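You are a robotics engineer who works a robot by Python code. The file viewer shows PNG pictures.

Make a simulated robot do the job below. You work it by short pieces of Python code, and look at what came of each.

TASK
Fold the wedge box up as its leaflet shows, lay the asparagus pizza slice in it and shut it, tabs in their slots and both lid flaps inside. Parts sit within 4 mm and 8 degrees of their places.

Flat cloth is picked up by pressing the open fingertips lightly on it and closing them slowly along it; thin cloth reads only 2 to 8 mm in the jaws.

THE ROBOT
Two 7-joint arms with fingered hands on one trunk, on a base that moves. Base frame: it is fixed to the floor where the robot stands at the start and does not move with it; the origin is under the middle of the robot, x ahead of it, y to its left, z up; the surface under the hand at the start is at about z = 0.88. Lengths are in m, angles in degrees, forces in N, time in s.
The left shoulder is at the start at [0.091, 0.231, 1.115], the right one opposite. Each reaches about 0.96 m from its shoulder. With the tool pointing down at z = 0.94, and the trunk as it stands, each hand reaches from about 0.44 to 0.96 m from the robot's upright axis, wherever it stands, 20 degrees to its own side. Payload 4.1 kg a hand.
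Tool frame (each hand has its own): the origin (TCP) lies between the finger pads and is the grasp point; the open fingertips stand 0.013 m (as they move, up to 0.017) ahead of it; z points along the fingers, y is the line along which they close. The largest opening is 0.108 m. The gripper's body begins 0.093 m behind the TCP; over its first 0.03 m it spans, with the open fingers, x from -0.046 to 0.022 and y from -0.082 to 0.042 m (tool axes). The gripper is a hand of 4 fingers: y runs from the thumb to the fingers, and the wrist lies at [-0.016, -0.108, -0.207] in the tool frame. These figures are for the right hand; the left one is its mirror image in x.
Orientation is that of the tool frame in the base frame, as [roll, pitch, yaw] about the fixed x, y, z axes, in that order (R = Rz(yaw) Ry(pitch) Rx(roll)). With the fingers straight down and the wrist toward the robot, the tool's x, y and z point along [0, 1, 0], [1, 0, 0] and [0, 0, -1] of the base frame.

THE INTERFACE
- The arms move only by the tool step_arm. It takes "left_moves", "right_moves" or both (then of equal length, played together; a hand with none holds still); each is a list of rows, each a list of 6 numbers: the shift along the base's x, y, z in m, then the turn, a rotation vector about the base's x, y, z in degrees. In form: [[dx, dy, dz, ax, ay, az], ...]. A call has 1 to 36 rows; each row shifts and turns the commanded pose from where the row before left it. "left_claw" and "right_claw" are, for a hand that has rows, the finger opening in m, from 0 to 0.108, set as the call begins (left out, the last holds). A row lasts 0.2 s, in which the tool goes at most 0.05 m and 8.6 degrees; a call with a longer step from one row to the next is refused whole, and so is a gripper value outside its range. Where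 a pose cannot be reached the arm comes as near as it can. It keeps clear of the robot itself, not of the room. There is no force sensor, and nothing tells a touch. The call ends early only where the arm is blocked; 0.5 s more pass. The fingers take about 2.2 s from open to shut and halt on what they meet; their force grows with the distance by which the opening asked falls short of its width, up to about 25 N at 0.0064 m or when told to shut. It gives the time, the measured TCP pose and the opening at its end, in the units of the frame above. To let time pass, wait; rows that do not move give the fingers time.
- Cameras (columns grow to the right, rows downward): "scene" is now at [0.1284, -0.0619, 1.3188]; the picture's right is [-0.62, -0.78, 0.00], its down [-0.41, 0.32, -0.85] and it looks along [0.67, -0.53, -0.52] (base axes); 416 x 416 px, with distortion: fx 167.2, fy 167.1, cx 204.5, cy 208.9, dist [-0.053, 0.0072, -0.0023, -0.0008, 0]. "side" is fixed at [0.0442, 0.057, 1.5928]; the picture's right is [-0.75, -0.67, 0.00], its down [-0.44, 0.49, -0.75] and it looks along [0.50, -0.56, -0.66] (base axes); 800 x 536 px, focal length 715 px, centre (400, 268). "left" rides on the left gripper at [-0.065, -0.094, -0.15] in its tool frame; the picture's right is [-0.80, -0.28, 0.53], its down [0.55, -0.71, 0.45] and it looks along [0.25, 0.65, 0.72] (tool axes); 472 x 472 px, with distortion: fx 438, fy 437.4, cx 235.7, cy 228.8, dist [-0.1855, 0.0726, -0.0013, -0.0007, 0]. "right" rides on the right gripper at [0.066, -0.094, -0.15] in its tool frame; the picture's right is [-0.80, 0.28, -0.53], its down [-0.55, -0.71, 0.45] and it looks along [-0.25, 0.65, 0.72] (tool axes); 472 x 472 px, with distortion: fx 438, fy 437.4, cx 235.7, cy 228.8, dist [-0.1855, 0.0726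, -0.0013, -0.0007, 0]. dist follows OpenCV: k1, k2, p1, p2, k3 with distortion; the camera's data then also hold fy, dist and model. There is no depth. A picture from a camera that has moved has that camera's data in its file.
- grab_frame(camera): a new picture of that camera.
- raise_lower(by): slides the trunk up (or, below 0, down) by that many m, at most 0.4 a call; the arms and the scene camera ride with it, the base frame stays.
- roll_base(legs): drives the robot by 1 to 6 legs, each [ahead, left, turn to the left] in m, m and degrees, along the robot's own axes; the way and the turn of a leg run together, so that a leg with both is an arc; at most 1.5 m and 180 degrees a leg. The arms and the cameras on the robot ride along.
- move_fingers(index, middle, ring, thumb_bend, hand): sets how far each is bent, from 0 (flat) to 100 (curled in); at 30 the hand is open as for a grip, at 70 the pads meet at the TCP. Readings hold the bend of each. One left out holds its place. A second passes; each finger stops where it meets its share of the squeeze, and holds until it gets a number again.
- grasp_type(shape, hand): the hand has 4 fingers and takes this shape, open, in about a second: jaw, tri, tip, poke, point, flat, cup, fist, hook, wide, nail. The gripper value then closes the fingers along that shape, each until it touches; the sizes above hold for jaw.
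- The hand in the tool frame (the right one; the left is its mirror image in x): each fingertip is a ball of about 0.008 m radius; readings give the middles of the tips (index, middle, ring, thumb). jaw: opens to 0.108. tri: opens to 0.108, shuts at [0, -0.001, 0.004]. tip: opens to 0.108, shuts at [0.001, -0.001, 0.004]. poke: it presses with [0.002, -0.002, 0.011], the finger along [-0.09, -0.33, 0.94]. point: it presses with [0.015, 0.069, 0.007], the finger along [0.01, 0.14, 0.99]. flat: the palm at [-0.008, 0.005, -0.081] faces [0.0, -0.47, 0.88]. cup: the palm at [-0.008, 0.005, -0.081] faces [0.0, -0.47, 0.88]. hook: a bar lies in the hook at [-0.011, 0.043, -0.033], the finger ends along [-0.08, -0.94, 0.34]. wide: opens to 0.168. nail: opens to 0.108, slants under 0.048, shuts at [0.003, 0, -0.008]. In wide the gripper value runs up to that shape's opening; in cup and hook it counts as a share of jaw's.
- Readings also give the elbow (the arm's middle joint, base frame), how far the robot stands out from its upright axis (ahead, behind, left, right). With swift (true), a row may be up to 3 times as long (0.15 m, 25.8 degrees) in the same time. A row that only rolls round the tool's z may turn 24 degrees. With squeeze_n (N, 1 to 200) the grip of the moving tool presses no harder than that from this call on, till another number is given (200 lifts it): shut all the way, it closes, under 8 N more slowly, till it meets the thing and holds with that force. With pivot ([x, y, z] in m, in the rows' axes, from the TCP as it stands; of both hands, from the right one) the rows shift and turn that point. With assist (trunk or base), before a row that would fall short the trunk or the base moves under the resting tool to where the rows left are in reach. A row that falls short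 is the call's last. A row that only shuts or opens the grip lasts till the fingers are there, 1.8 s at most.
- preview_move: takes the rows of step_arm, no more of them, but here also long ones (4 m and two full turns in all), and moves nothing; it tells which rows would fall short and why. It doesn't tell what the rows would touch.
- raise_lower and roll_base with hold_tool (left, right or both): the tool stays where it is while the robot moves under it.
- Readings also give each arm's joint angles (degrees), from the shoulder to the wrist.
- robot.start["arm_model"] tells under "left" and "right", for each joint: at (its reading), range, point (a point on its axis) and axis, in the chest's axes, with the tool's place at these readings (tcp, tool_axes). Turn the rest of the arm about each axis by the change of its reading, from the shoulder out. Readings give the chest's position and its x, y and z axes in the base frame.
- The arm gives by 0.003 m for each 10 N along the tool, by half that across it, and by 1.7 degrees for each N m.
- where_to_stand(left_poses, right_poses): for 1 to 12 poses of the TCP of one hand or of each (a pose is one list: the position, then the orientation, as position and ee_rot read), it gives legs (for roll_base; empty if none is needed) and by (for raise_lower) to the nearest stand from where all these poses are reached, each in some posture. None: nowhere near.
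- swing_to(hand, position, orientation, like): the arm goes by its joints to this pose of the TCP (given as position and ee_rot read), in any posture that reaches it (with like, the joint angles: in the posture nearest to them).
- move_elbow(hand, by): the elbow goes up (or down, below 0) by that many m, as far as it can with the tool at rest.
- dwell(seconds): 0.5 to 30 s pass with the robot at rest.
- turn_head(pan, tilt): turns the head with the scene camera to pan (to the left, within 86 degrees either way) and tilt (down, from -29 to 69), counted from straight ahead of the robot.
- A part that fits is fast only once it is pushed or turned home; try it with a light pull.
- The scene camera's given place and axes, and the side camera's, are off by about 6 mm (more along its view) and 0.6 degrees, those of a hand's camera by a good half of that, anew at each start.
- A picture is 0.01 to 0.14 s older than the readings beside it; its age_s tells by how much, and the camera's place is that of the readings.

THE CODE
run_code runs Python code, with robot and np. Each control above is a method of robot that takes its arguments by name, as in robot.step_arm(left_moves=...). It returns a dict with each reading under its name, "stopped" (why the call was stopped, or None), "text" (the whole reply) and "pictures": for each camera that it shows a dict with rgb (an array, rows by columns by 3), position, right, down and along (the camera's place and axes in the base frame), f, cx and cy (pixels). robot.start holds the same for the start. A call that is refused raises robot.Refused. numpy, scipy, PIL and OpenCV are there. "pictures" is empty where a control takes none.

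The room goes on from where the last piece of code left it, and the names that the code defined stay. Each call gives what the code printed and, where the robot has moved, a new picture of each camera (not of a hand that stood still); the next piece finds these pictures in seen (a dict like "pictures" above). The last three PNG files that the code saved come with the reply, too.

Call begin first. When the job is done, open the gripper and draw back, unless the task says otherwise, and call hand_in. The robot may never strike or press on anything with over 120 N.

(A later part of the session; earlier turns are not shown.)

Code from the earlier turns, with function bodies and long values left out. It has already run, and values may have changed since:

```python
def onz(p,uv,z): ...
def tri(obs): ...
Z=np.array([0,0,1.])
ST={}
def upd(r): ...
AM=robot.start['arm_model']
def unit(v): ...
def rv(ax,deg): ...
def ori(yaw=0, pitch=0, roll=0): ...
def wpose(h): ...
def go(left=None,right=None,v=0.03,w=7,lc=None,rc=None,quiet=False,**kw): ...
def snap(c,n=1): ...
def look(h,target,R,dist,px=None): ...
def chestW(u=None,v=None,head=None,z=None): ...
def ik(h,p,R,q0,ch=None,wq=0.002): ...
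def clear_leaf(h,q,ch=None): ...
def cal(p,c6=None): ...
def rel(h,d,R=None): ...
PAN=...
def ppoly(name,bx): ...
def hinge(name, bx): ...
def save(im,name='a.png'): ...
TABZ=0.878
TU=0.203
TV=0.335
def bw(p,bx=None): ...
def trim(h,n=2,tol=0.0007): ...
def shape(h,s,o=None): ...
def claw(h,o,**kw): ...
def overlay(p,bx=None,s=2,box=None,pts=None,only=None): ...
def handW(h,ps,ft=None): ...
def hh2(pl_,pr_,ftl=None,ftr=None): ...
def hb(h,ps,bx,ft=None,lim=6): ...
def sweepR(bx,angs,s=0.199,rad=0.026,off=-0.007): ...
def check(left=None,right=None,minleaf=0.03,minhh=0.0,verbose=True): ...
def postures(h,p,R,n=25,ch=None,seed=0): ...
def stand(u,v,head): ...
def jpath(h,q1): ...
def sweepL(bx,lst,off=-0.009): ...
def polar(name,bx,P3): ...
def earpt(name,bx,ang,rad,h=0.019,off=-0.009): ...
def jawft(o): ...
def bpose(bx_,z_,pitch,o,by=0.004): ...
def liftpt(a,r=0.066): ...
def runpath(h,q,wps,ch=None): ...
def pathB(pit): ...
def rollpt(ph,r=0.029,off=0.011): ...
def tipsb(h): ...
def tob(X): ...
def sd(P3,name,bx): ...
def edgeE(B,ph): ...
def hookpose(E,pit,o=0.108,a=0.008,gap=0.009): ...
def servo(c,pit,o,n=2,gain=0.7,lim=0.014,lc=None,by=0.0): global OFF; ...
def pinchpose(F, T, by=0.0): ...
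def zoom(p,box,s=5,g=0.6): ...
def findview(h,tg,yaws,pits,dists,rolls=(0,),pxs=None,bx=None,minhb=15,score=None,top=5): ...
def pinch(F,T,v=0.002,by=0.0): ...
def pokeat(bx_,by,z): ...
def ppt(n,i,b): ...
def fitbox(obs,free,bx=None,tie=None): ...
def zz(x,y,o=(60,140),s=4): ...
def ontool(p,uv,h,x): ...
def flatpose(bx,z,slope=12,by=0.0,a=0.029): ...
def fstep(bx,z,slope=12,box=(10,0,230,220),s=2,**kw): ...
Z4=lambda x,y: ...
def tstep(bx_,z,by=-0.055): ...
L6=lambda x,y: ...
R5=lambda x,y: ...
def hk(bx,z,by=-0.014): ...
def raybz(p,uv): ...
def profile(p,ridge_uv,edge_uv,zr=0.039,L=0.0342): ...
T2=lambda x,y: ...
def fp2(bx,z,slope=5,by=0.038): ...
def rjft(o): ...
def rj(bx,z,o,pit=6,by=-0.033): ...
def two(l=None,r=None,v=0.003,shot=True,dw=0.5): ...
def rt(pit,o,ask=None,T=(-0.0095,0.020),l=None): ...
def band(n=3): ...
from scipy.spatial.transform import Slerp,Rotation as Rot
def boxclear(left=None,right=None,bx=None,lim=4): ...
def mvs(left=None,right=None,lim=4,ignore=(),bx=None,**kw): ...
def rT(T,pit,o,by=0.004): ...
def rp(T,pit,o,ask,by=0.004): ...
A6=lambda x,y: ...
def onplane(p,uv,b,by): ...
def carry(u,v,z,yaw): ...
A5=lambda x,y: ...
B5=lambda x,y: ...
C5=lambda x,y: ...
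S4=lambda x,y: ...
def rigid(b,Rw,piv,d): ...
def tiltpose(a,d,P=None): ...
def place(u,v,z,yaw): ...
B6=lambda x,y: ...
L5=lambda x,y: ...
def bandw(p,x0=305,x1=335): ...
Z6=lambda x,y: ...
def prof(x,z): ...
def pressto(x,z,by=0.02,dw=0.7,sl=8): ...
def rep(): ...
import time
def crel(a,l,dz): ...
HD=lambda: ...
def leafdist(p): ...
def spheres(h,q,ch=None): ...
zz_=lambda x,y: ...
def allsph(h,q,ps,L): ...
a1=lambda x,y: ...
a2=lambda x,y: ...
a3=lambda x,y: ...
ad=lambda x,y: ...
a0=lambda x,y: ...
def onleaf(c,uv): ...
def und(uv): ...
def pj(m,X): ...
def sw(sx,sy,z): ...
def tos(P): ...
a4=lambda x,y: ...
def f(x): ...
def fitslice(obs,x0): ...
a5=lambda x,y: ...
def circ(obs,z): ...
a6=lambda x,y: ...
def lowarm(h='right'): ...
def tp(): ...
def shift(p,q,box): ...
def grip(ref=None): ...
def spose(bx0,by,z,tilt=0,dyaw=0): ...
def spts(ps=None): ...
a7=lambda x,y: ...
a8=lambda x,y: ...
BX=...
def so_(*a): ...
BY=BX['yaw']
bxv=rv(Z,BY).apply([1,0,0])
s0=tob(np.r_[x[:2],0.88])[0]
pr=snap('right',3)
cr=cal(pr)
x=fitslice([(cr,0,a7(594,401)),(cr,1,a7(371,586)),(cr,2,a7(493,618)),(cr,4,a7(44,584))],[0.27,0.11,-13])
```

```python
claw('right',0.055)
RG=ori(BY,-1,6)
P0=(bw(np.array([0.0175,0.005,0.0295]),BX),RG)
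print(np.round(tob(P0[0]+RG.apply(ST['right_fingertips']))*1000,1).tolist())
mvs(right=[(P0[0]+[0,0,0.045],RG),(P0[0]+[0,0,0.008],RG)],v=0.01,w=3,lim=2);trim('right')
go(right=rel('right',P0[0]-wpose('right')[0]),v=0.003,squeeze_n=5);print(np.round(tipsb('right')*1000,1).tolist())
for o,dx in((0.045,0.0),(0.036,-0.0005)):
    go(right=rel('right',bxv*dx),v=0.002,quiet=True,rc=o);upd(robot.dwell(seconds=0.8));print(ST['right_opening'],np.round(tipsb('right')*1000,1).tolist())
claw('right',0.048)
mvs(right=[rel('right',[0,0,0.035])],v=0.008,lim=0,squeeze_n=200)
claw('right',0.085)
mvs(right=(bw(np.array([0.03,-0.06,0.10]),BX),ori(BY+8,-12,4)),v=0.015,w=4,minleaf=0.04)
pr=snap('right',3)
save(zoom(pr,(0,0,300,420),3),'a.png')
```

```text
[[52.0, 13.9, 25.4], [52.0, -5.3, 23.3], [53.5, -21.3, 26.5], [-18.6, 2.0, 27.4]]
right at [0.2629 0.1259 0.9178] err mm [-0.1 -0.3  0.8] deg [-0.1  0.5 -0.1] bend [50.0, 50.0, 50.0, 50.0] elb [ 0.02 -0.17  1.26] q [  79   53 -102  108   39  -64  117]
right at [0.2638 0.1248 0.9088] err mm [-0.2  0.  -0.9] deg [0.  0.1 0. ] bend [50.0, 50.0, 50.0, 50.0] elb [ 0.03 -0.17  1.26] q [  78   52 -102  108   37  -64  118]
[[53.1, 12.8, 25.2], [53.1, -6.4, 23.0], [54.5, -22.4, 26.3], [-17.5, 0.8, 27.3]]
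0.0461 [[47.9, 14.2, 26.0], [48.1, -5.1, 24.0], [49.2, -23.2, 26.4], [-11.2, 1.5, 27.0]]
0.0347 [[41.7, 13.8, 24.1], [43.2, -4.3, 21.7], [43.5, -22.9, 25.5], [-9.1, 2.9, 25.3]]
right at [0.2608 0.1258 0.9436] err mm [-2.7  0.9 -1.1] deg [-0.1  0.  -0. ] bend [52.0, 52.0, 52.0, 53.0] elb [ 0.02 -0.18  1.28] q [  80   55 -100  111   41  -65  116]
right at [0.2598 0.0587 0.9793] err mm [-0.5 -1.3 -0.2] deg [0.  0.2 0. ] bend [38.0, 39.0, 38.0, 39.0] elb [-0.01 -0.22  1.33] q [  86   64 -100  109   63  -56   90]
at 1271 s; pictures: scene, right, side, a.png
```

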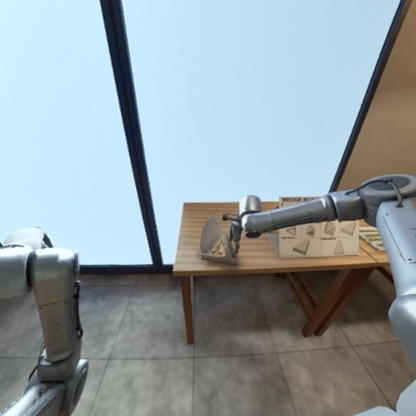

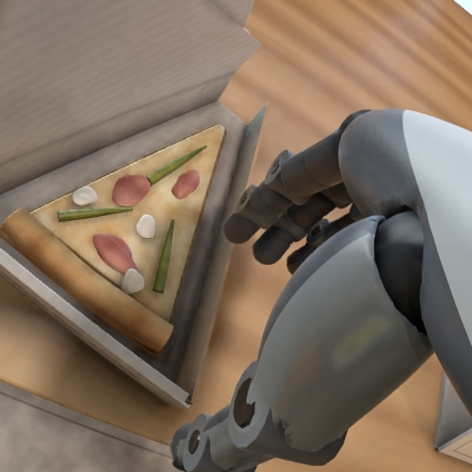

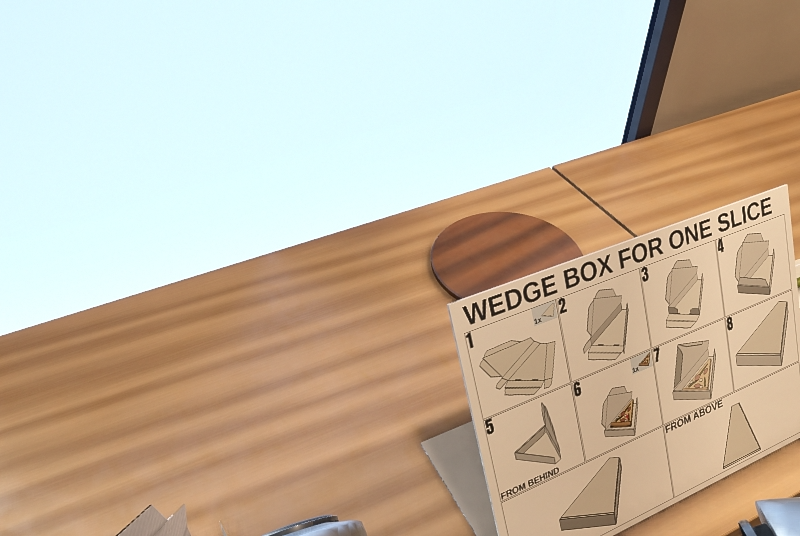

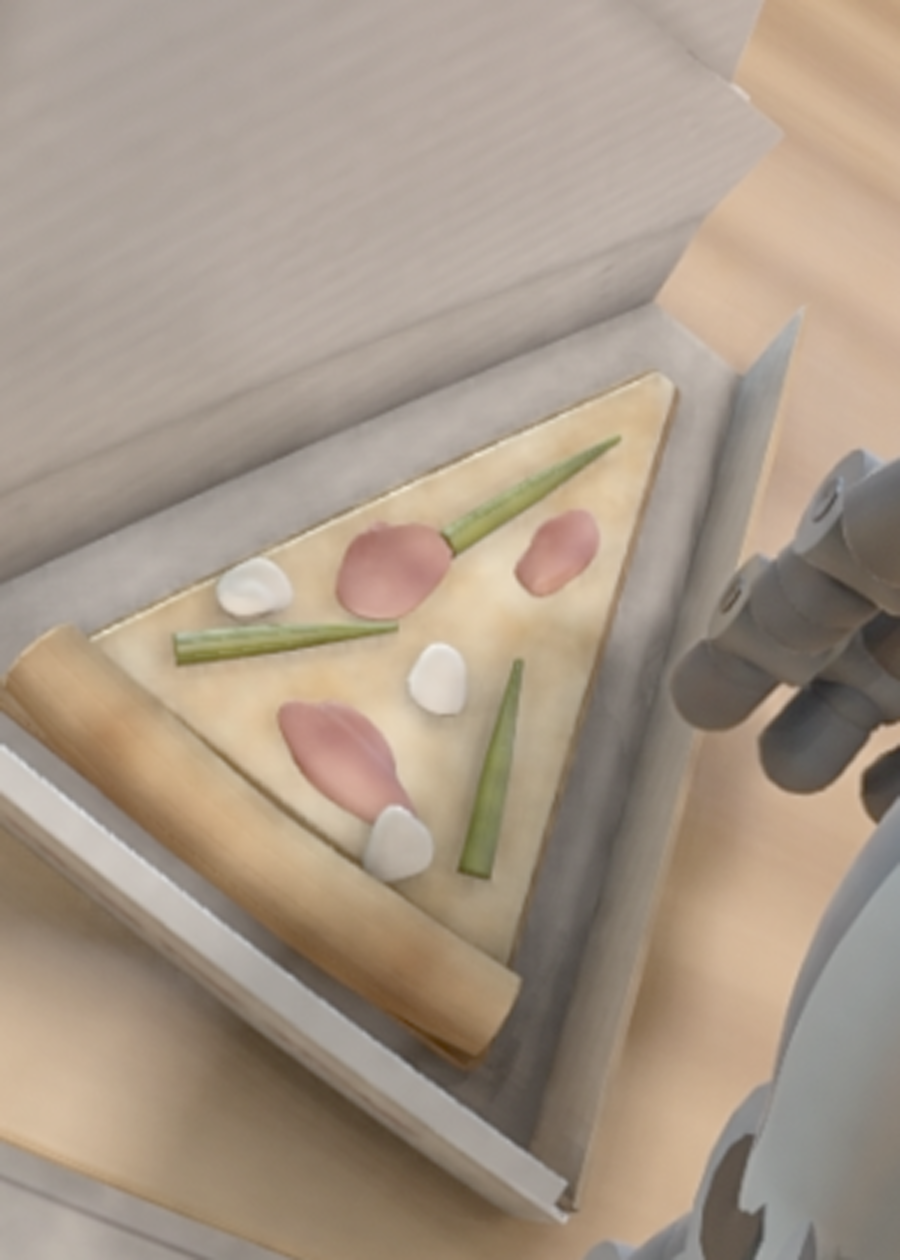

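```python
cr=cal(pr)
x=fitslice([(cr,0,a7(620,439)),(cr,1,a7(398,627)),(cr,2,a7(518,659)),(cr,4,a7(68,624))],[0.27,0.11,-13]);print(tob(np.r_[x[:2],0.88]),x[2]-BY)
for n,uv,z in(('L0',(655,302),0.8803),('R0',(742,376),0.8803),('slice tip',(668,376),0.8803+0.0085),('strip in a',(0,743),0.9165),('strip in b',(567,1182),0.9165)):
    print(n,np.round(tob(onz(cr,a7(*uv),z)[0])*1000,1))
VA=pr
tg=bw(np.array([0.095,0.055,0.105]),BX)
out=findview('right',tg,(20,35,50),(25,35,45),(0.42,),rolls=(0,-20),pxs=[(150,215)],top=8,score=lambda c:-abs(c[0]+0.05))
```

```text
[  0.2634   0.1206 -13.5258] [ 1.1 -0.7  0.4 -0.4  0.6  0.4 -1.5  0.4]
[ 0.0192 -0.0003  0.0005] -0.33258101540616103
L0 [206.   14.6   0.8]
R0 [205.6 -15.7   0.8]
slice tip [182.2  -1.5   9.3]
strip in a [ 7.7 42.3 37. ]
strip in b [  6.6 -80.9  37. ]
(np.float64(-0.0007826269946478864), 20, 45, 0, 0.42, (150, 215), array([-0.2692, -0.1465,  0.1608]))
(np.float64(-0.004400241182216422), 35, 45, -20, 0.42, (150, 215), array([-0.2738, -0.1431,  0.1392]))
(np.float64(-0.005354447065922627), 35, 35, -20, 0.42, (150, 215), array([-0.2658, -0.1342,  0.207 ]))
(np.float64(-0.014248087570886844), 20, 35, 0, 0.42, (150, 215), array([-0.2559, -0.1378,  0.232 ]))
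(np.float64(-0.01876359687091013), 20, 45, -20, 0.42, (150, 215), array([-0.3125, -0.0409,  0.1392]))
(np.float64(-0.03751179456806185), 50, 45, -20, 0.42, (150, 215), array([-0.2099, -0.2318,  0.1392]))
(np.float64(-0.04516628653444778), 50, 35, -20, 0.42, (150, 215), array([-0.2046, -0.2212,  0.207 ]))
(np.float64(-0.0552349829054236), 35, 35, 0, 0.42, (150, 215), array([-0.194, -0.222,  0.232]))
at 1271 s; pictures: none, as the robot has not moved
```

```python
shape('right','tri',0.03);FTRI=np.array(ST['right_fingertips']);print(FTRI)
mvs(right=[rel('right',[-0.03,-0.03,0.03]),look('right',tg,ori(35,30,0),0.37,(140,215))],v=0.02,w=5,minleaf=0.04)
VB=snap('right',4)
mvs(right=look('right',tg,ori(8,30,0),0.37,(140,215)),v=0.02,w=5,minleaf=0.04)
VC=snap('right',4)
save(overlay(VB,BX,3,box=(0,0,330,472)),'a.png');save(zoom(VB,(0,40,320,400),4),'b.png');save(zoom(VC,(0,40,320,400),4),'c.png')
```

```text
[[ 0.0088  0.0218  0.0042]
 [-0.0099  0.0219  0.0039]
 [-0.0273 -0.0066 -0.0598]
 [ 0.     -0.0232  0.0029]]
right at [0.2234 0.0159 1.0458] err mm [-1.5  0.3 -1. ] deg [-0.2  0.1 -0.2] bend [59.0, 59.0, 95.0, 60.0] elb [-0.14 -0.35  1.27] q [ 50  86 -75 117 -19 -17 105]
right at [0.1718 0.088  1.0477] err mm [-2.5  0.3  0.9] deg [ 0.1  0.2 -0.1] bend [59.0, 59.0, 95.0, 60.0] elb [-0.06 -0.29  1.22] q [ 59  69 -85 138  -5 -79 104]
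at 1280 s; pictures: scene, right, side, a.png, b.png, c.png
```

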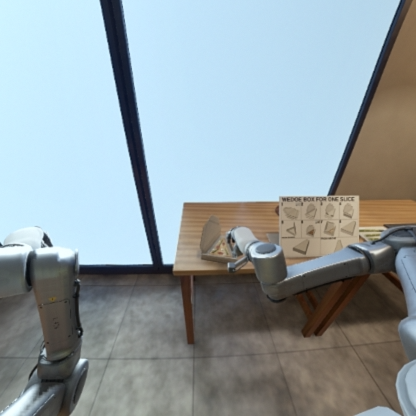

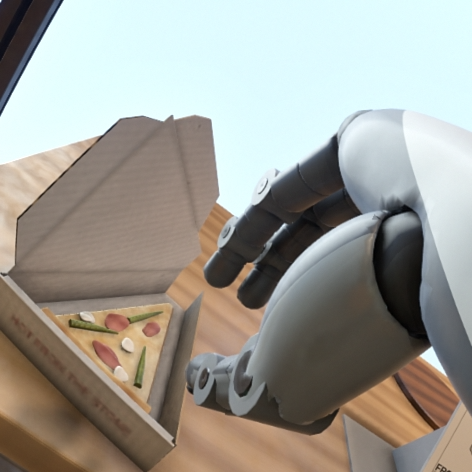

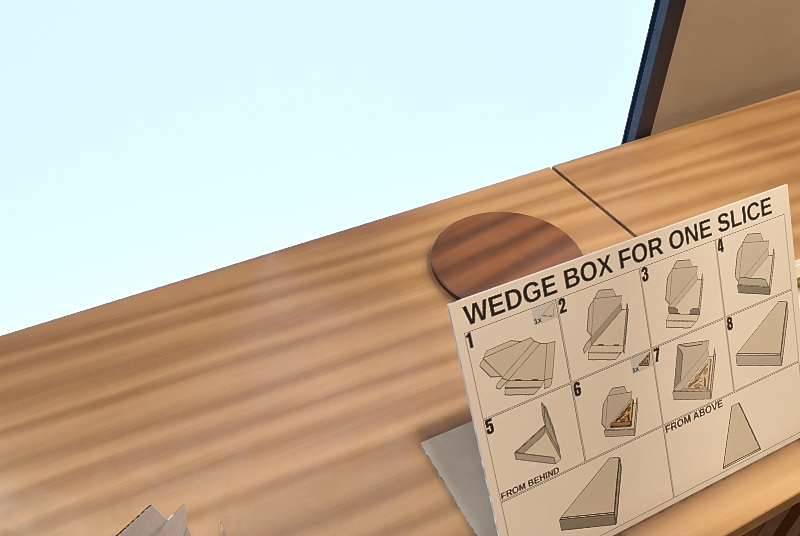

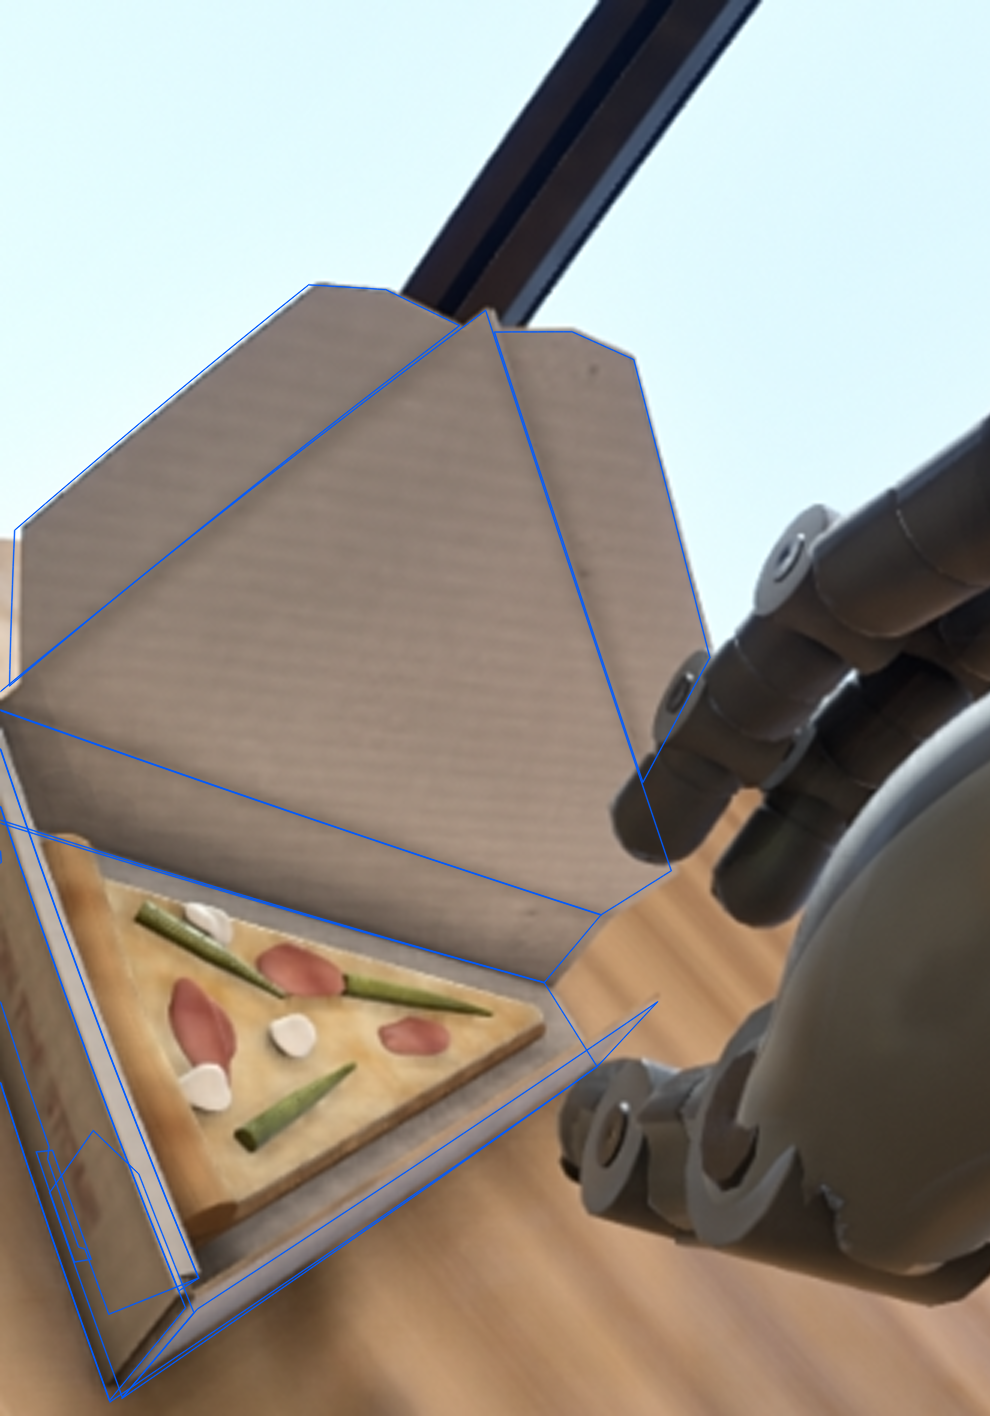

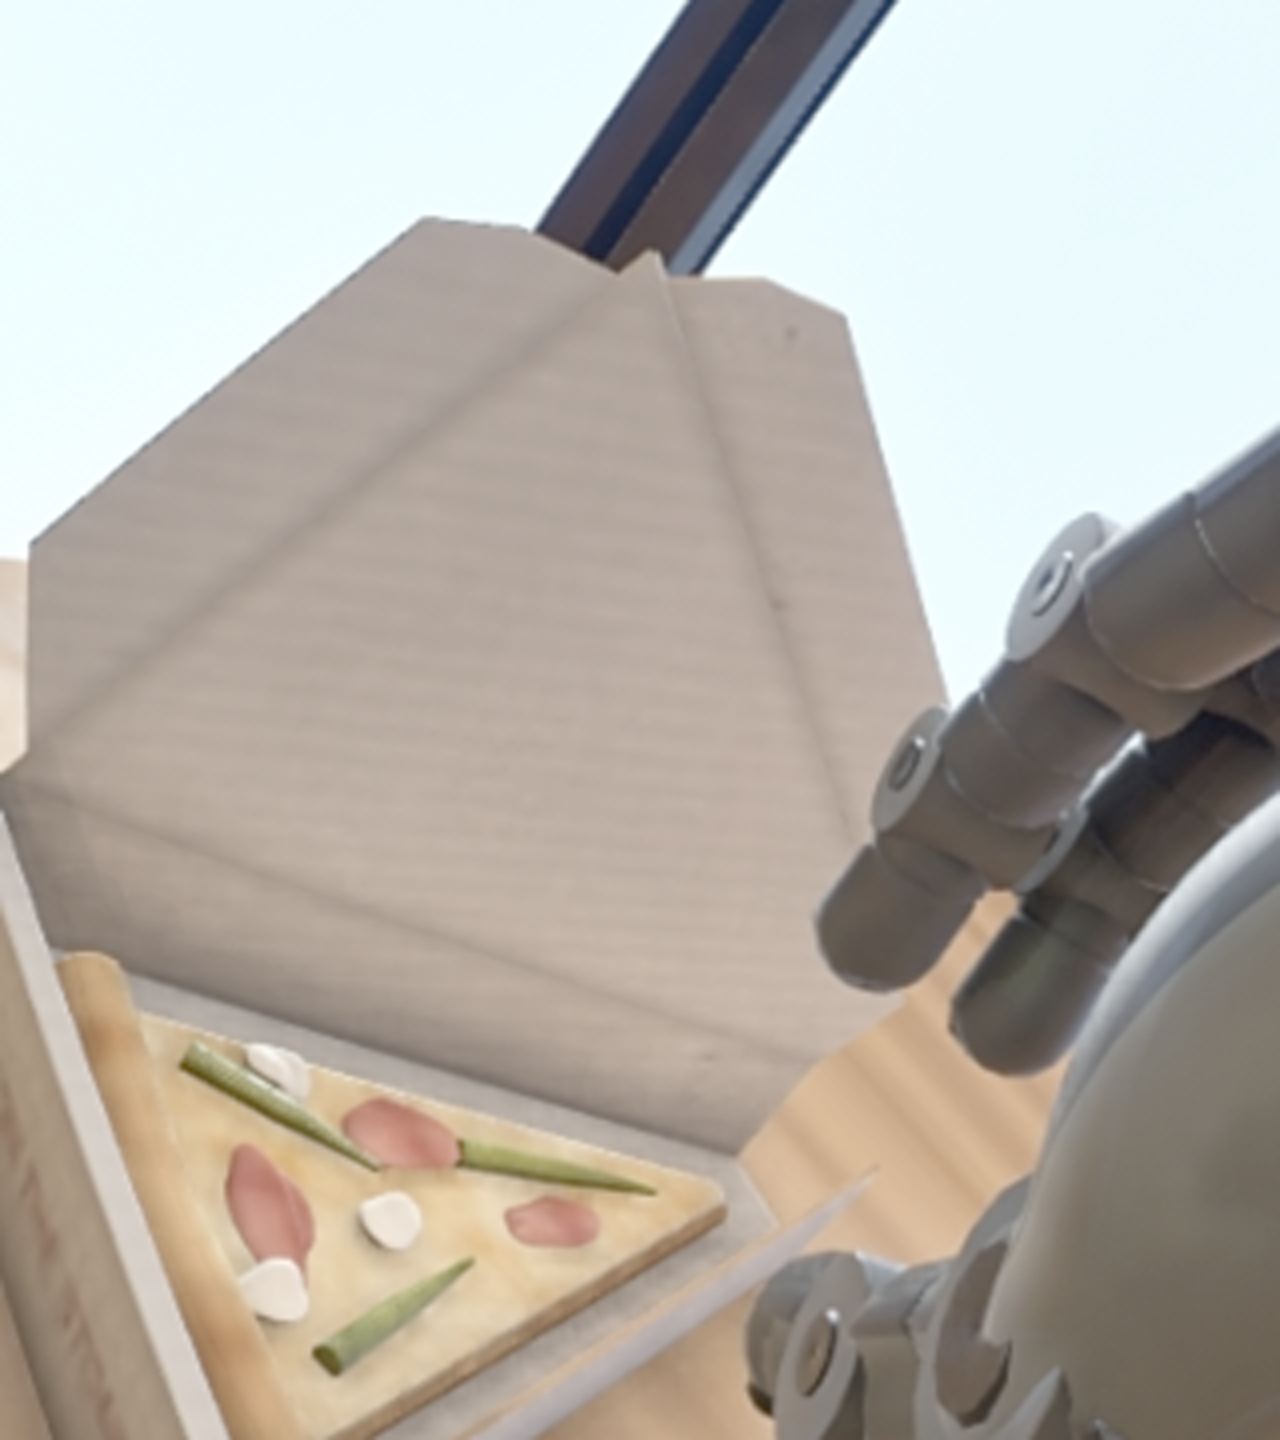

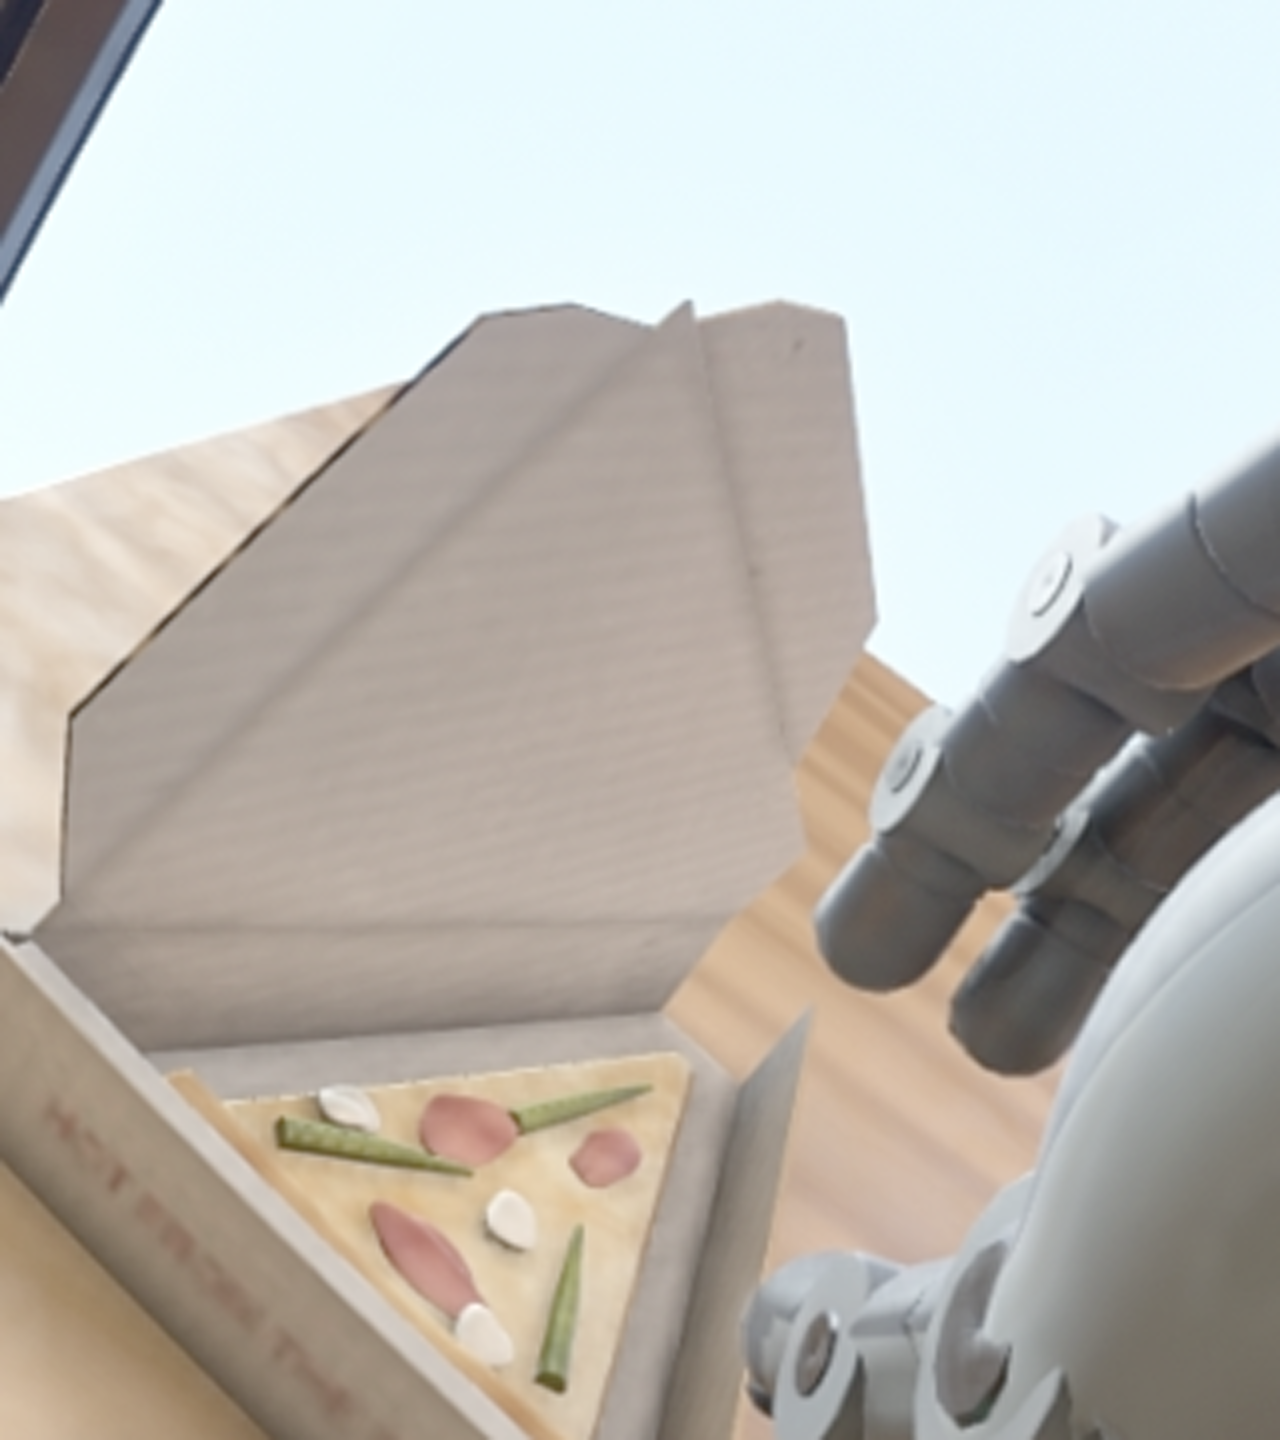

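```python
a9=lambda x,y:zz(x,y,(0,40),4)
OB={('lid',2):(655,251),('fB',2):(425,217),('fB',1):(527,228),('fB',0):(619,274),('fB',3):(33,543),('fB',4):(27,753),('fS',4):(668,279),('fS',3):(768,279),('fS',2):(846,316),('L',0):(738,1159),('R',1):(876,1168)}
OC={('lid',2):(689,300),('fB',2):(483,318),('fB',1):(573,305),('fB',0):(654,327),('fB',3):(72,716),('fB',4):(62,898),('fS',4):(697,322),('fS',3):(778,301),('fS',2):(844,318),('fS',1):(877,618),('fS',0):(793,768),('lid',1):(805,851),('L',1):(727,922),('L',0):(663,1014),('R',1):(811,1005)}
obs=[(VB,n,i,a9(*uv)) for (n,i),uv in OB.items() if n!='R']+[(VC,n,i,a9(*uv)) for (n,i),uv in OC.items() if n!='R']
BX.update(L=90,fS=0,fB=0);BX=fitbox(obs,['u','v','yaw','lid'],BX)
for k in OB:
    T=tri([(cal(VB),a9(*OB[k])),(cal(VC),a9(*OC[k]))]);print(k,np.round(tob(T[0])*1000,1),np.round(tob(ppt(*k,BX))*1000,1))
for n in('fS','fB','lid'):
    o,a,out,nn=hinge(n,BX);print(n,o,a,out,nn);Q=ppoly(n,BX)-o;print(np.round(np.c_[Q@a,Q@out]*1000,1).tolist())
```

```text
{'u': 0.2481, 'v': 0.127, 'yaw': -14.3501, 'lid': -0.7333} res [ 1.2  1.4  0.6  1.3  0.4  0.2  1.6  0.7  1.7  0.4  1.  -0.4  0.8  1.6  1.2  1.4  1.8  1.2 -0.4 -1.2 -2.1  0.9 -3.   0.6 -1.9  0.1 -1.4  0.4 -0.9
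  0.8 -1.5  1.8 -2.3  1.2 -0.8  1.1 -1.6  0.6 -1.2  1.3 -1.7  2.  -0.4  1.4 -0.4  0.9 -1.7 -0.3]
('lid', 2) [ 55.7  66.8 193. ] [ 59.1  69.2 191.3]
('fB', 2) [ 19.4  78.4 177. ] [ 22.1  81.4 175. ]
('fB', 1) [ 35.5  74.5 184.1] [ 37.1  76.5 183.2]
('fB', 0) [ 53.   68.1 185.8] [ 56.   70.2 184.8]
('fB', 3) [-8.8 88.5 88. ] [-7.  90.  86.5]
('fB', 4) [ 7.9 83.4 44.9] [ 8.6 84.2 43.5]
('fS', 4) [ 60.6  65.2 189.8] [ 63.9  67.6 187.9]
('fS', 3) [ 76.8  61.4 199.3] [ 79.4  62.5 198.1]
('fS', 2) [ 91.9  54.4 201.9] [ 96.5  56.8 200.7]
('L', 0) [202.1  16.6   1.3] [203.3  18.7   0. ]
('R', 1) [205.  -13.6  33.6] [204.6 -18.2  33.7]
fS [0.3267 0.1766 1.0674] [ 0.6543 -0.433  -0.62  ] [ 0.526  -0.3285  0.7845] [-0.5433 -0.8394  0.0128]
[[159.2, -0.0], [120.0, 31.0], [19.0, 31.4], [6.5, 18.2], [0.0, 0.0]]
fB [0.2773 0.2064 0.923 ] [ 0.2838 -0.1693  0.9438] [-0.7901  0.5164  0.3302] [-0.5433 -0.8394  0.0128]
[[149.7, 0.0], [141.6, 18.3], [128.7, 30.5], [35.1, 29.9], [0.0, 0.0]]
lid [0.2726 0.2093 0.9148] [ 0.8395 -0.5434 -0.0005] [0.0074 0.0105 0.9999] [-0.5433 -0.8394  0.0128]
[[211.0, -0.0], [222.2, 26.5], [58.1, 156.1], [2.2, 0.1]]
at 1280 s; pictures: none, as the robot has not moved
```

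```python
BX.update(u=0.247,v=0.1262,yaw=-13.9,lid=-0.3)
P_=PAN['base'][2];P_[2]=[0.2042,-0.0158,0];P_[3]=[0.2036,0.0175,0]
PAN['R'][1][0]=[0.2042,-0.0158,0];PAN['R'][2][0]=[0.2042,-0.0158,0];PAN['R'][2][1]=[0.2165,-0.048,0]
def mkR(y,z): y=unit(y);z=unit(z-y*(y@z));return Rot.from_matrix(np.c_[np.cross(y,z),y,z])
def flap_pose(name,bx,ang,s,r,gam,lead=0,fin=1,zc=0.0035):
    o,a,out,n=hinge(name,dict(bx,**{name:ang}));T=o+a*s+out*r
    R=mkR(n*fin,-out*np.cos(np.radians(gam))+a*np.sin(np.radians(gam)))
    R=rv(unit(np.cross(out,n)),lead)*R
    return T-R.apply([0,0,zc]),R
def lid_pose(bx,s,h,elev,fin=-1,tw=0,zc=0.0035):
    o,a,out,n=hinge('lid',bx);T=o+a*s+out*h
    R=mkR(n*fin,a*np.cos(np.radians(elev))-out*np.sin(np.radians(elev)));R=R*rv([1,0,0],tw)
    return T-R.apply([0,0,zc]),R
def ftj(h,o,shape_='jaw'):
    f=np.array([[0.009,0.008+o/2,0.004],[-0.010,0.008+o/2,0.004],[-0.028,0.008+o/2,0],[0.001-0.075*o,-0.009-o/2,0.003]])
    if shape_=='tri': f[2]=FTRI[2]
    if h=='left': f[:,0]*=-1
    return f
for s_,h_,el in((0.052,0.07,10),(0.05,0.06,0),(0.045,0.05,0),(0.05,0.06,15)):
    H=lid_pose(BX,s_,h_,el);print('hold',s_,h_,el,hb('right',H,BX,ftj('right',0.002),lim=8))
    for gam in(25,40):
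      for sf in(0.06,0.08):
        print('   gam',gam,sf,[hh2(flap_pose('fS',BX,al,sf,0.019,gam,ld),H,ftj('left',0.002,'tri'),ftj('right',0.002)) for al,ld in((0,0),(60,10),(90,5),(115,-5))])
for gam in(0,25,40):
  for al,ld in((0,0),(60,10),(90,5),(115,-5)):
    print(gam,al,hb('left',flap_pose('fS',BX,al,0.07,0.019,gam,ld),dict(BX,fS=al),ftj('left',0.002,'tri'),lim=8))
```

```text
hold 0.052 0.07 10 {'lid': {'f1tip': 1, 'f0tip': 1, 'f2tip': 1}}
   gam 25 0.06 [(55, 'f0tip', 'f2tip'), (42, 'f0m', 'f2tip'), (29, 'f0m', 'f2tip'), (14, 'f1p', 'td')]
   gam 25 0.08 [(64, 'f0tip', 'f2tip'), (52, 'f0m', 'f2tip'), (38, 'f0m', 'ttip'), (23, 'f0p', 'ttip')]
   gam 40 0.06 [(54, 'f0tip', 'f2tip'), (38, 'f0m', 'f2tip'), (26, 'f0m', 'f2tip'), (8, 'f1p', 'td')]
   gam 40 0.08 [(64, 'f0tip', 'f2tip'), (48, 'f0m', 'f2tip'), (35, 'f0m', 'ttip'), (18, 'f1p', 'ttip')]
hold 0.05 0.06 0 {'lid': {'f1tip': 1, 'f2tip': 1, 'f0tip': 1}, 'fB': {'f2tip': 7}}
   gam 25 0.06 [(66, 'f0tip', 'f2tip'), (50, 'f0m', 'f2tip'), (36, 'f0m', 'f2tip'), (17, 'f1p', 'td')]
   gam 25 0.08 [(74, 'f0tip', 'f2tip'), (59, 'f0m', 'f2tip'), (44, 'f1p', 'ttip'), (26, 'f1p', 'ttip')]
   gam 40 0.06 [(64, 'f0tip', 'f2tip'), (47, 'f0m', 'f2tip'), (34, 'f0m', 'f2tip'), (14, 'f1p', 'td')]
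   gam 40 0.08 [(73, 'f0tip', 'f2tip'), (56, 'f0m', 'f2tip'), (39, 'f1p', 'ttip'), (20, 'f1p', 'ttip')]
hold 0.045 0.05 0 {'lid': {'f1tip': 1, 'f2tip': 1, 'f0tip': 1}, 'fB': {'f2tip': 6}}
   gam 25 0.06 [(75, 'f0tip', 'f2tip'), (58, 'f0m', 'f2tip'), (44, 'f0m', 'f2tip'), (24, 'f1p', 'ttip')]
   gam 25 0.08 [(82, 'f0tip', 'f2tip'), (65, 'f0m', 'f2tip'), (50, 'f1p', 'ttip'), (31, 'f1p', 'ttip')]
   gam 40 0.06 [(74, 'f0tip', 'f2tip'), (55, 'f0m', 'f2tip'), (42, 'f0m', 'f2tip'), (23, 'f1p', 'td')]
   gam 40 0.08 [(81, 'f0tip', 'f2tip'), (62, 'f0m', 'f2tip'), (46, 'f1p', 'ttip'), (26, 'f1p', 'ttip')]
hold 0.05 0.06 15 {'lid': {'f0tip': 1, 'f2tip': 1, 'f1tip': 1}}
   gam 25 0.06 [(60, 'f0tip', 'f2tip'), (45, 'f0m', 'f2tip'), (31, 'f0m', 'f2tip'), (17, 'f1p', 'td')]
   gam 25 0.08 [(67, 'f0tip', 'f2tip'), (53, 'f0m', 'f2tip'), (40, 'f0m', 'f2tip'), (27, 'f1p', 'ttip')]
   gam 40 0.06 [(59, 'f0tip', 'f2tip'), (42, 'f0m', 'f2tip'), (29, 'f0m', 'f2tip'), (13, 'f1p', 'td')]
   gam 40 0.08 [(66, 'f0tip', 'f2tip'), (49, 'f0m', 'f2tip'), (37, 'f0m', 'f2tip'), (20, 'f1p', 'ttip')]
0 0 {'fS': {'f0tip': 1, 'f1tip': 1, 'ttip': 2}}
0 60 {'fS': {'f0tip': 1, 'f1tip': 1, 'ttip': 2}}
0 90 {'fS': {'f0tip': 1, 'f1tip': 1, 'ttip': 2}}
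0 115 {'lid': {'f1tip': 6, 'f0tip': 6, 'f1d': 7}, 'fS': {'f0tip': 1, 'f1tip': 1, 'ttip': 2}}
25 0 {'fS': {'f1tip': 1, 'f0tip': 1, 'ttip': 2}}
25 60 {'lid': {'f0tip': 8}, 'fS': {'f0tip': 0, 'f1tip': 2, 'ttip': 2}}
25 90 {'lid': {'f0tip': 6}, 'fS': {'f0tip': 1, 'f1tip': 1, 'ttip': 2}}
25 115 {'lid': {'f0tip': 2, 'f0d': 4, 'f0m': 6}, 'fS': {'f1tip': 1, 'f0tip': 1, 'ttip': 2}}
40 0 {'fS': {'f1tip': 1, 'f0tip': 1, 'ttip': 2}}
40 60 {'lid': {'f0tip': 6}, 'fS': {'f0tip': 0, 'ttip': 2, 'f1tip': 2}}
40 90 {'lid': {'f0tip': 4, 'f0d': 7}, 'fS': {'f0tip': 0, 'f1tip': 1, 'ttip': 2}}
40 115 {'lid': {'f0tip': 0, 'f0d': 2, 'f0m': 3}, 'fS': {'f1tip': 0, 'f0tip': 2, 'ttip': 2}}
at 1280 s; pictures: none, as the robot has not moved
```

```python
def evalpath(h,poses,ch,q0):
    lo,hi=np.array(AM[h]['range']).T;Q=[];q=np.array(q0,float);me=0
    for ps in poses:
        q,e1,e2=ik(h,*ps,q,ch,wq=0.01);Q.append(q);me=max(me,e1,e2)
    Q=np.array(Q);mg=np.minimum(Q-lo,hi-Q).min()
    return Q,me,mg
def armS(h,q,ch): return np.array([np.r_[p,r] for p,r in spheres(h,q,ch)[:25]])
def armclear(ql,pl_,ftl,qr,pr_,ftr,ch):
    A=np.vstack([handW('left',pl_,ftl)[0],armS('left',ql,ch)]);B=np.vstack([handW('right',pr_,ftr)[0],armS('right',qr,ch)])
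    return (np.linalg.norm(A[:,None,:3]-B[None,:,:3],axis=2)-A[:,3:4]-B[None,:,3]).min()
def tabclear(h,q,ch):
    S=armS(h,q,ch);return (np.sqrt(np.maximum(TU-S[:,0],0)**2+np.maximum(S[:,1]-TV,0)**2+np.maximum(S[:,2]-TABZ,0)**2)-S[:,3]).min()
AL=((0,0),(20,10),(40,10),(60,10),(80,5),(100,0),(115,-5))
t0=time.time();res=[]
HS=lid_pose(BX,0.046,0.052,8)
for u in(-0.55,-0.45):
  for v in(0.15,0.3,0.45):
    for hd in(-25,-5,15):
      for zc in(1.15,1.3):
        ch=chestW(u,v,hd,zc)
        qr=postures('right',*HS,n=3,ch=ch);lo,hi=np.array(AM['right']['range']).T
        qr=sorted([q for q in qr if clear_leaf('right',q,ch)>0.04],key=lambda q:-np.minimum(q-lo,hi-q).min())
        if not qr: continue
        qr=qr[0];mr=np.minimum(qr-lo,hi-qr).min()
        if mr<5: continue
        P=[flap_pose('fS',BX,al,0.075,0.019,25,ld) for al,ld in AL]
        for q0 in postures('left',*P[3],n=3,ch=ch):
            Qa,ea,ma=evalpath('left',P[3:],ch,q0);Qb,eb,mb=evalpath('left',P[3::-1],ch,q0)
            if max(ea,eb)>1.5: continue
            Q=np.vstack([Qb[::-1],Qa[1:]]);c=min(armclear(Q[i],P[i],ftj('left',0.002,'tri'),qr,HS,ftj('right',0.002),ch) for i in(3,6))
            res.append((round(min(ma,mb)),round(mr),round(c,3),u,v,hd,zc,Q[0].round().tolist(),Q[-1].round().tolist(),qr.round().tolist()))
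res.sort(key=lambda x:-min(x[0],x[1]))
for r in res[:20]:print(r)
print(time.time()-t0,len(res))
```

```text
12.012099742889404 0
at 1280 s; pictures: none, as the robot has not moved
```

```python
for u,v,hd,zc in((-0.5,0.3,-5,1.2),(-0.6,0.4,-20,1.2),(-0.6,0.2,10,1.2),(-0.65,0.5,-10,1.1)):
    ch=chestW(u,v,hd,zc);print(u,v,hd,zc)
    print('  R',[q.round().astype(int).tolist() for q in postures('right',*HS,n=12,ch=ch)])
    for i in(0,3,6):
        print('  L',i,[q.round().astype(int).tolist() for q in postures('left',*flap_pose('fS',BX,AL[i][0],0.075,0.019,25,AL[i][1]),n=12,ch=ch)])
```

```text
-0.5 0.3 -5 1.2
  R [[68, 31, -90, 82, -22, -58, 30], [112, 4, -146, 82, -164, 61, -102], [44, 17, -49, 79, -33, -45, -8]]
  L 0 []
  L 3 []
  L 6 []
-0.6 0.4 -20 1.2
  R [[84, 3, -126, 22, -35, -20, 88], [72, 1, -58, 17, -93, -9, 73], [79, 5, -72, 36, 164, 20, -167]]
  L 0 []
  L 3 []
  L 6 []
-0.6 0.2 10 1.2
  R [[44, 10, -9, 73, 157, 38, 133], [99, 20, -131, 65, -164, 55, -125], [52, 22, -52, 62, -32, -46, 6], [68, 32, -88, 65, -17, -54, 31]]
  L 0 []
  L 3 []
  L 6 []
-0.65 0.5 -10 1.1
  R [[67, 20, -49, 38, -15, -10, -8], [76, 27, -56, 32, -132, 6, 119], [74, 26, -70, 31, -55, -5, 53]]
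  L 0 []
  L 3 []
  L 6 []
at 1280 s; pictures: none, as the robot has not moved
```

```python
def scan(HS,P,us,vs,hds,zs,mid=3,ftl=None,ftr=None,n=3):
    res=[];ftl=ftj('left',0.002,'tri') if ftl is None else ftl;ftr=ftj('right',0.002) if ftr is None else ftr
    lo,hi=np.array(AM['right']['range']).T
    for u in us:
      for v in vs:
        for hd in hds:
          for zc in zs:
            ch=chestW(u,v,hd,zc)
            ql=postures('left',*P[mid],n=n,ch=ch)
            if not ql: continue
            qr=sorted([q for q in postures('right',*HS,n=n,ch=ch) if clear_leaf('right',q,ch)>0.04 and tabclear('right',q,ch)>0.01],key=lambda q:-np.minimum(q-lo,hi-q).min())
            if not qr: continue
            qr=qr[0];mr=np.minimum(qr-lo,hi-qr).min()
            for q0 in ql:
                Qa,ea,ma=evalpath('left',P[mid:],ch,q0);Qb,eb,mb=evalpath('left',P[mid::-1],ch,q0)
                if max(ea,eb)>1.5: continue
                Q=np.vstack([Qb[::-1],Qa[1:]]);c=min(armclear(Q[i],P[i],ftl,qr,HS,ftr,ch) for i in(0,mid,len(P)-1))
                res.append((round(min(ma,mb)),round(mr),round(float(c),3),u,v,hd,zc,Q[0].round().astype(int).tolist(),Q[-1].round().astype(int).tolist(),qr.round().astype(int).tolist()))
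    res.sort(key=lambda x:-min(x[0],x[1]));return res
t0=time.time()
P=[flap_pose('fS',BX,al,0.075,0.019,30,ld) for al,ld in AL]
res=scan(HS,P,(-0.4,-0.28,-0.16),(0.35,0.55,0.75),(-65,-45,-25),(1.2,))
for r in res[:20]:print(r)
print(time.time()-t0,len(res))
```

```text
(0, 18, -0.072, -0.4, 0.35, -45, 1.2, [92, 22, 117, 53, 104, 115, 53], [56, -18, 39, 84, 84, 93, 4], [73, -5, -92, 65, -29, -39, 27])
(0, 10, -0.088, -0.28, 0.35, -65, 1.2, [101, 25, 116, 106, 83, 115, 18], [44, -23, 44, 120, 77, 90, -8], [66, -13, -93, 80, -30, -40, 14])
(0, 20, -0.05, -0.28, 0.55, -65, 1.2, [95, 15, 114, 81, 107, 115, 52], [68, -17, 59, 74, 68, 98, 19], [54, -3, -71, 76, -13, -15, -22])
(0, 29, 0.026, -0.16, 0.55, -45, 1.2, [102, -19, 112, 85, 119, 115, 64], [108, -23, 147, 34, 6, 99, 62], [39, 33, -69, 115, -26, -33, -11])
5.299124717712402 4
at 1280 s; pictures: none, as the robot has not moved
```

```python
for fin in(1,-1):
  for s_,h_,el in((0.046,0.052,8),(0.04,0.035,0),(0.055,0.075,15)):
    H=lid_pose(BX,s_,h_,el,fin);print('hold',fin,s_,h_,el,hb('left',H,BX,ftj('left',0.002),lim=6))
    for gam in(0,20,40):
      for sf in(0.07,0.10):
        print('   gam',gam,sf,[hh2(H,flap_pose('fS',BX,al,sf,0.02,gam,ld,-1),ftj('left',0.002),ftj('right',0.002,'tri')) for al,ld in((60,10),(90,0),(112,-10))])
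for gam in(0,20,40):
  for al,ld in((60,10),(90,0),(112,-10)):
    ps_=flap_pose('fS',BX,al,0.08,0.02,gam,ld,-1)
    print(gam,al,hb('right',ps_,dict(BX,fS=al),ftj('right',0.002,'tri'),lim=12),'wrist',ps_[0]+ps_[1].apply([-0.016,-0.108,-0.207]))
```

```text
hold 1 0.046 0.052 8 {'lid': {'f1tip': 1, 'f2tip': 1, 'f0tip': 1}}
   gam 0 0.07 [(61, 'f2m', 'tm'), (46, 'f2d', 'tm'), (36, 'f2d', 'tm')]
   gam 0 0.1 [(79, 'f2tip', 'td'), (66, 'f1tip', 'tm'), (56, 'f1tip', 'tm')]
   gam 20 0.07 [(57, 'f2m', 'tm'), (38, 'f2m', 'tp'), (22, 'f2m', 'tp')]
   gam 20 0.1 [(74, 'f2tip', 'tm'), (55, 'f2m', 'tp'), (41, 'f1m', 'tp')]
   gam 40 0.07 [(51, 'f2m', 'tp'), (26, 'f2m', 'tp'), (9, 'f2m', 'tp')]
   gam 40 0.1 [(59, 'f2m', 'tp'), (34, 'palm', 'cam'), (10, 'palm', 'cam')]
hold 1 0.04 0.035 0 {'lid': {'f0tip': 1, 'f2tip': 1, 'f1tip': 1}, 'table': {'cam': 0}}
   gam 0 0.07 [(77, 'f2d', 'tm'), (59, 'f2d', 'tm'), (44, 'f2m', 'tp')]
   gam 0 0.1 [(91, 'f2tip', 'tm'), (76, 'f1tip', 'tm'), (63, 'f1m', 'tp')]
   gam 20 0.07 [(73, 'f2d', 'tm'), (51, 'f2m', 'tp'), (32, 'f2m', 'tp')]
   gam 20 0.1 [(86, 'f2tip', 'tm'), (64, 'f2m', 'tp'), (49, 'f2m', 'tp')]
   gam 40 0.07 [(68, 'f2m', 'tp'), (42, 'f2m', 'tp'), (25, 'f2m', 'tp')]
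   gam 40 0.1 [(75, 'f2m', 'tp'), (46, 'palm', 'cam'), (16, 'palm', 'cam')]
hold 1 0.055 0.075 15 {'lid': {'f0tip': 1, 'f2tip': 1, 'f1tip': 1}}
   gam 0 0.07 [(44, 'f2tip', 'td'), (35, 'f2m', 'tm'), (26, 'f1d', 'tm')]
   gam 0 0.1 [(67, 'f1tip', 'td'), (57, 'f1tip', 'tm'), (50, 'f1tip', 'tm')]
   gam 20 0.07 [(39, 'f2m', 'tm'), (28, 'f2m', 'tm'), (17, 'f1m', 'tp')]
   gam 20 0.1 [(63, 'f2m', 'tp'), (48, 'f1m', 'tp'), (38, 'f1m', 'tp')]
   gam 40 0.07 [(31, 'f2m', 'tp'), (13, 'f2m', 'tp'), (3, 'f1m', 'tp')]
   gam 40 0.1 [(45, 'f2m', 'tp'), (31, 'f1m', 'tp'), (11, 'palm', 'cam')]
hold -1 0.046 0.052 8 {'lid': {'f1tip': 1, 'f2tip': 1, 'f0tip': 1}}
   gam 0 0.07 [(74, 'ttip', 'tm'), (56, 'ttip', 'tm'), (44, 'ttip', 'tm')]
   gam 0 0.1 [(85, 'ttip', 'tm'), (69, 'ttip', 'tm'), (59, 'ttip', 'tm')]
   gam 20 0.07 [(72, 'ttip', 'tm'), (47, 'cam', 'cam'), (20, 'ring', 'cam')]
   gam 20 0.1 [(81, 'ttip', 'tm'), (65, 'ttip', 'tm'), (35, 'ring', 'cam')]
   gam 40 0.07 [(28, 'cam', 'cam'), (-7, 'cam', 'cam'), (-15, 'wrist', 'wrist')]
   gam 40 0.1 [(46, 'cam', 'cam'), (22, 'cam', 'cam'), (4, 'ring', 'cam')]
hold -1 0.04 0.035 0 {'L': {'f2tip': 3}, 'lid': {'f1tip': 1, 'f2tip': 1, 'f0tip': 1}}
   gam 0 0.07 [(89, 'ttip', 'tm'), (70, 'ttip', 'tm'), (56, 'td', 'tp')]
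   gam 0 0.1 [(97, 'ttip', 'tm'), (80, 'ttip', 'tm'), (66, 'ttip', 'tp')]
   gam 20 0.07 [(87, 'ttip', 'tm'), (53, 'cam', 'cam'), (27, 'cam', 'cam')]
   gam 20 0.1 [(94, 'ttip', 'tm'), (74, 'cam', 'cam'), (47, 'ring', 'cam')]
   gam 40 0.07 [(60, 'cam', 'cam'), (13, 'cam', 'cam'), (-4, 'wrist', 'wrist')]
   gam 40 0.1 [(70, 'cam', 'cam'), (31, 'cam', 'cam'), (8, 'wrist', 'wrist')]
hold -1 0.055 0.075 15 {'lid': {'f0tip': 1, 'f1tip': 1, 'f2tip': 1}}
   gam 0 0.07 [(55, 'ttip', 'td'), (40, 'ttip', 'tm'), (29, 'ttip', 'tm')]
   gam 0 0.1 [(71, 'ttip', 'td'), (59, 'ttip', 'tm'), (51, 'ttip', 'tm')]
   gam 20 0.07 [(53, 'ttip', 'tm'), (36, 'ttip', 'tm'), (14, 'ring', 'cam')]
   gam 20 0.1 [(66, 'ttip', 'tm'), (53, 'ttip', 'tm'), (35, 'ring', 'cam')]
   gam 40 0.07 [(11, 'cam', 'cam'), (-6, 'ring', 'cam'), (-37, 'ring', 'cam')]
   gam 40 0.1 [(37, 'cam', 'cam'), (5, 'ring', 'cam'), (-17, 'ring', 'cam')]
0 60 {'fS': {'f1tip': 1, 'f0tip': 1, 'ttip': 2}} wrist [ 0.2424 -0.0715  0.9939]
0 90 {'fS': {'f1tip': 1, 'f0tip': 1, 'ttip': 2}, 'table': {'wrist': -19}} wrist [ 0.2075 -0.0241  0.9243]
0 112 {'base': {'wrist': -16, 'ring': 0}, 'R': {'ring': -27, 'wrist': -16, 'palm': 1}, 'eR': {'ring': -26, 'wrist': -16}, 'lid': {'ttip': 9}, 'fS': {'f1tip': 1, 'f0tip': 1, 'ttip': 2}, 'B': {'ring': -24, 'wrist': -17}, 'I': {'ring': -22, 'wrist': -3}, 'table': {'wrist': -46}} wrist [0.1971 0.016  0.8858]
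20 60 {'fS': {'f1tip': 0, 'f0tip': 1, 'ttip': 2}} wrist [ 0.1966 -0.034   1.0371]
20 90 {'lid': {'f0tip': 11}, 'fS': {'f0tip': 1, 'f1tip': 1, 'ttip': 2}} wrist [0.1632 0.0129 0.9695]
20 112 {'lid': {'ttip': 9, 'f0tip': 9}, 'fS': {'f0tip': 0, 'f1tip': 1, 'ttip': 2}, 'B': {'ring': 9}, 'I': {'ring': 12}} wrist [0.1535 0.0524 0.9322]
40 60 {'lid': {'f0tip': 11}, 'fS': {'f1tip': 0, 'ttip': 2, 'f0tip': 2}} wrist [0.1633 0.0228 1.0694]
40 90 {'lid': {'f0tip': 9, 'ttip': 12}, 'fS': {'f0tip': 1, 'f1tip': 1, 'ttip': 2}} wrist [0.1366 0.0677 1.0103]
40 112 {'lid': {'f0tip': 7, 'ttip': 8, 'td': 11}, 'fS': {'f0tip': 0, 'ttip': 2, 'f1tip': 2}} wrist [0.13   0.1045 0.9782]
at 1280 s; pictures: none, as the robot has not moved
```

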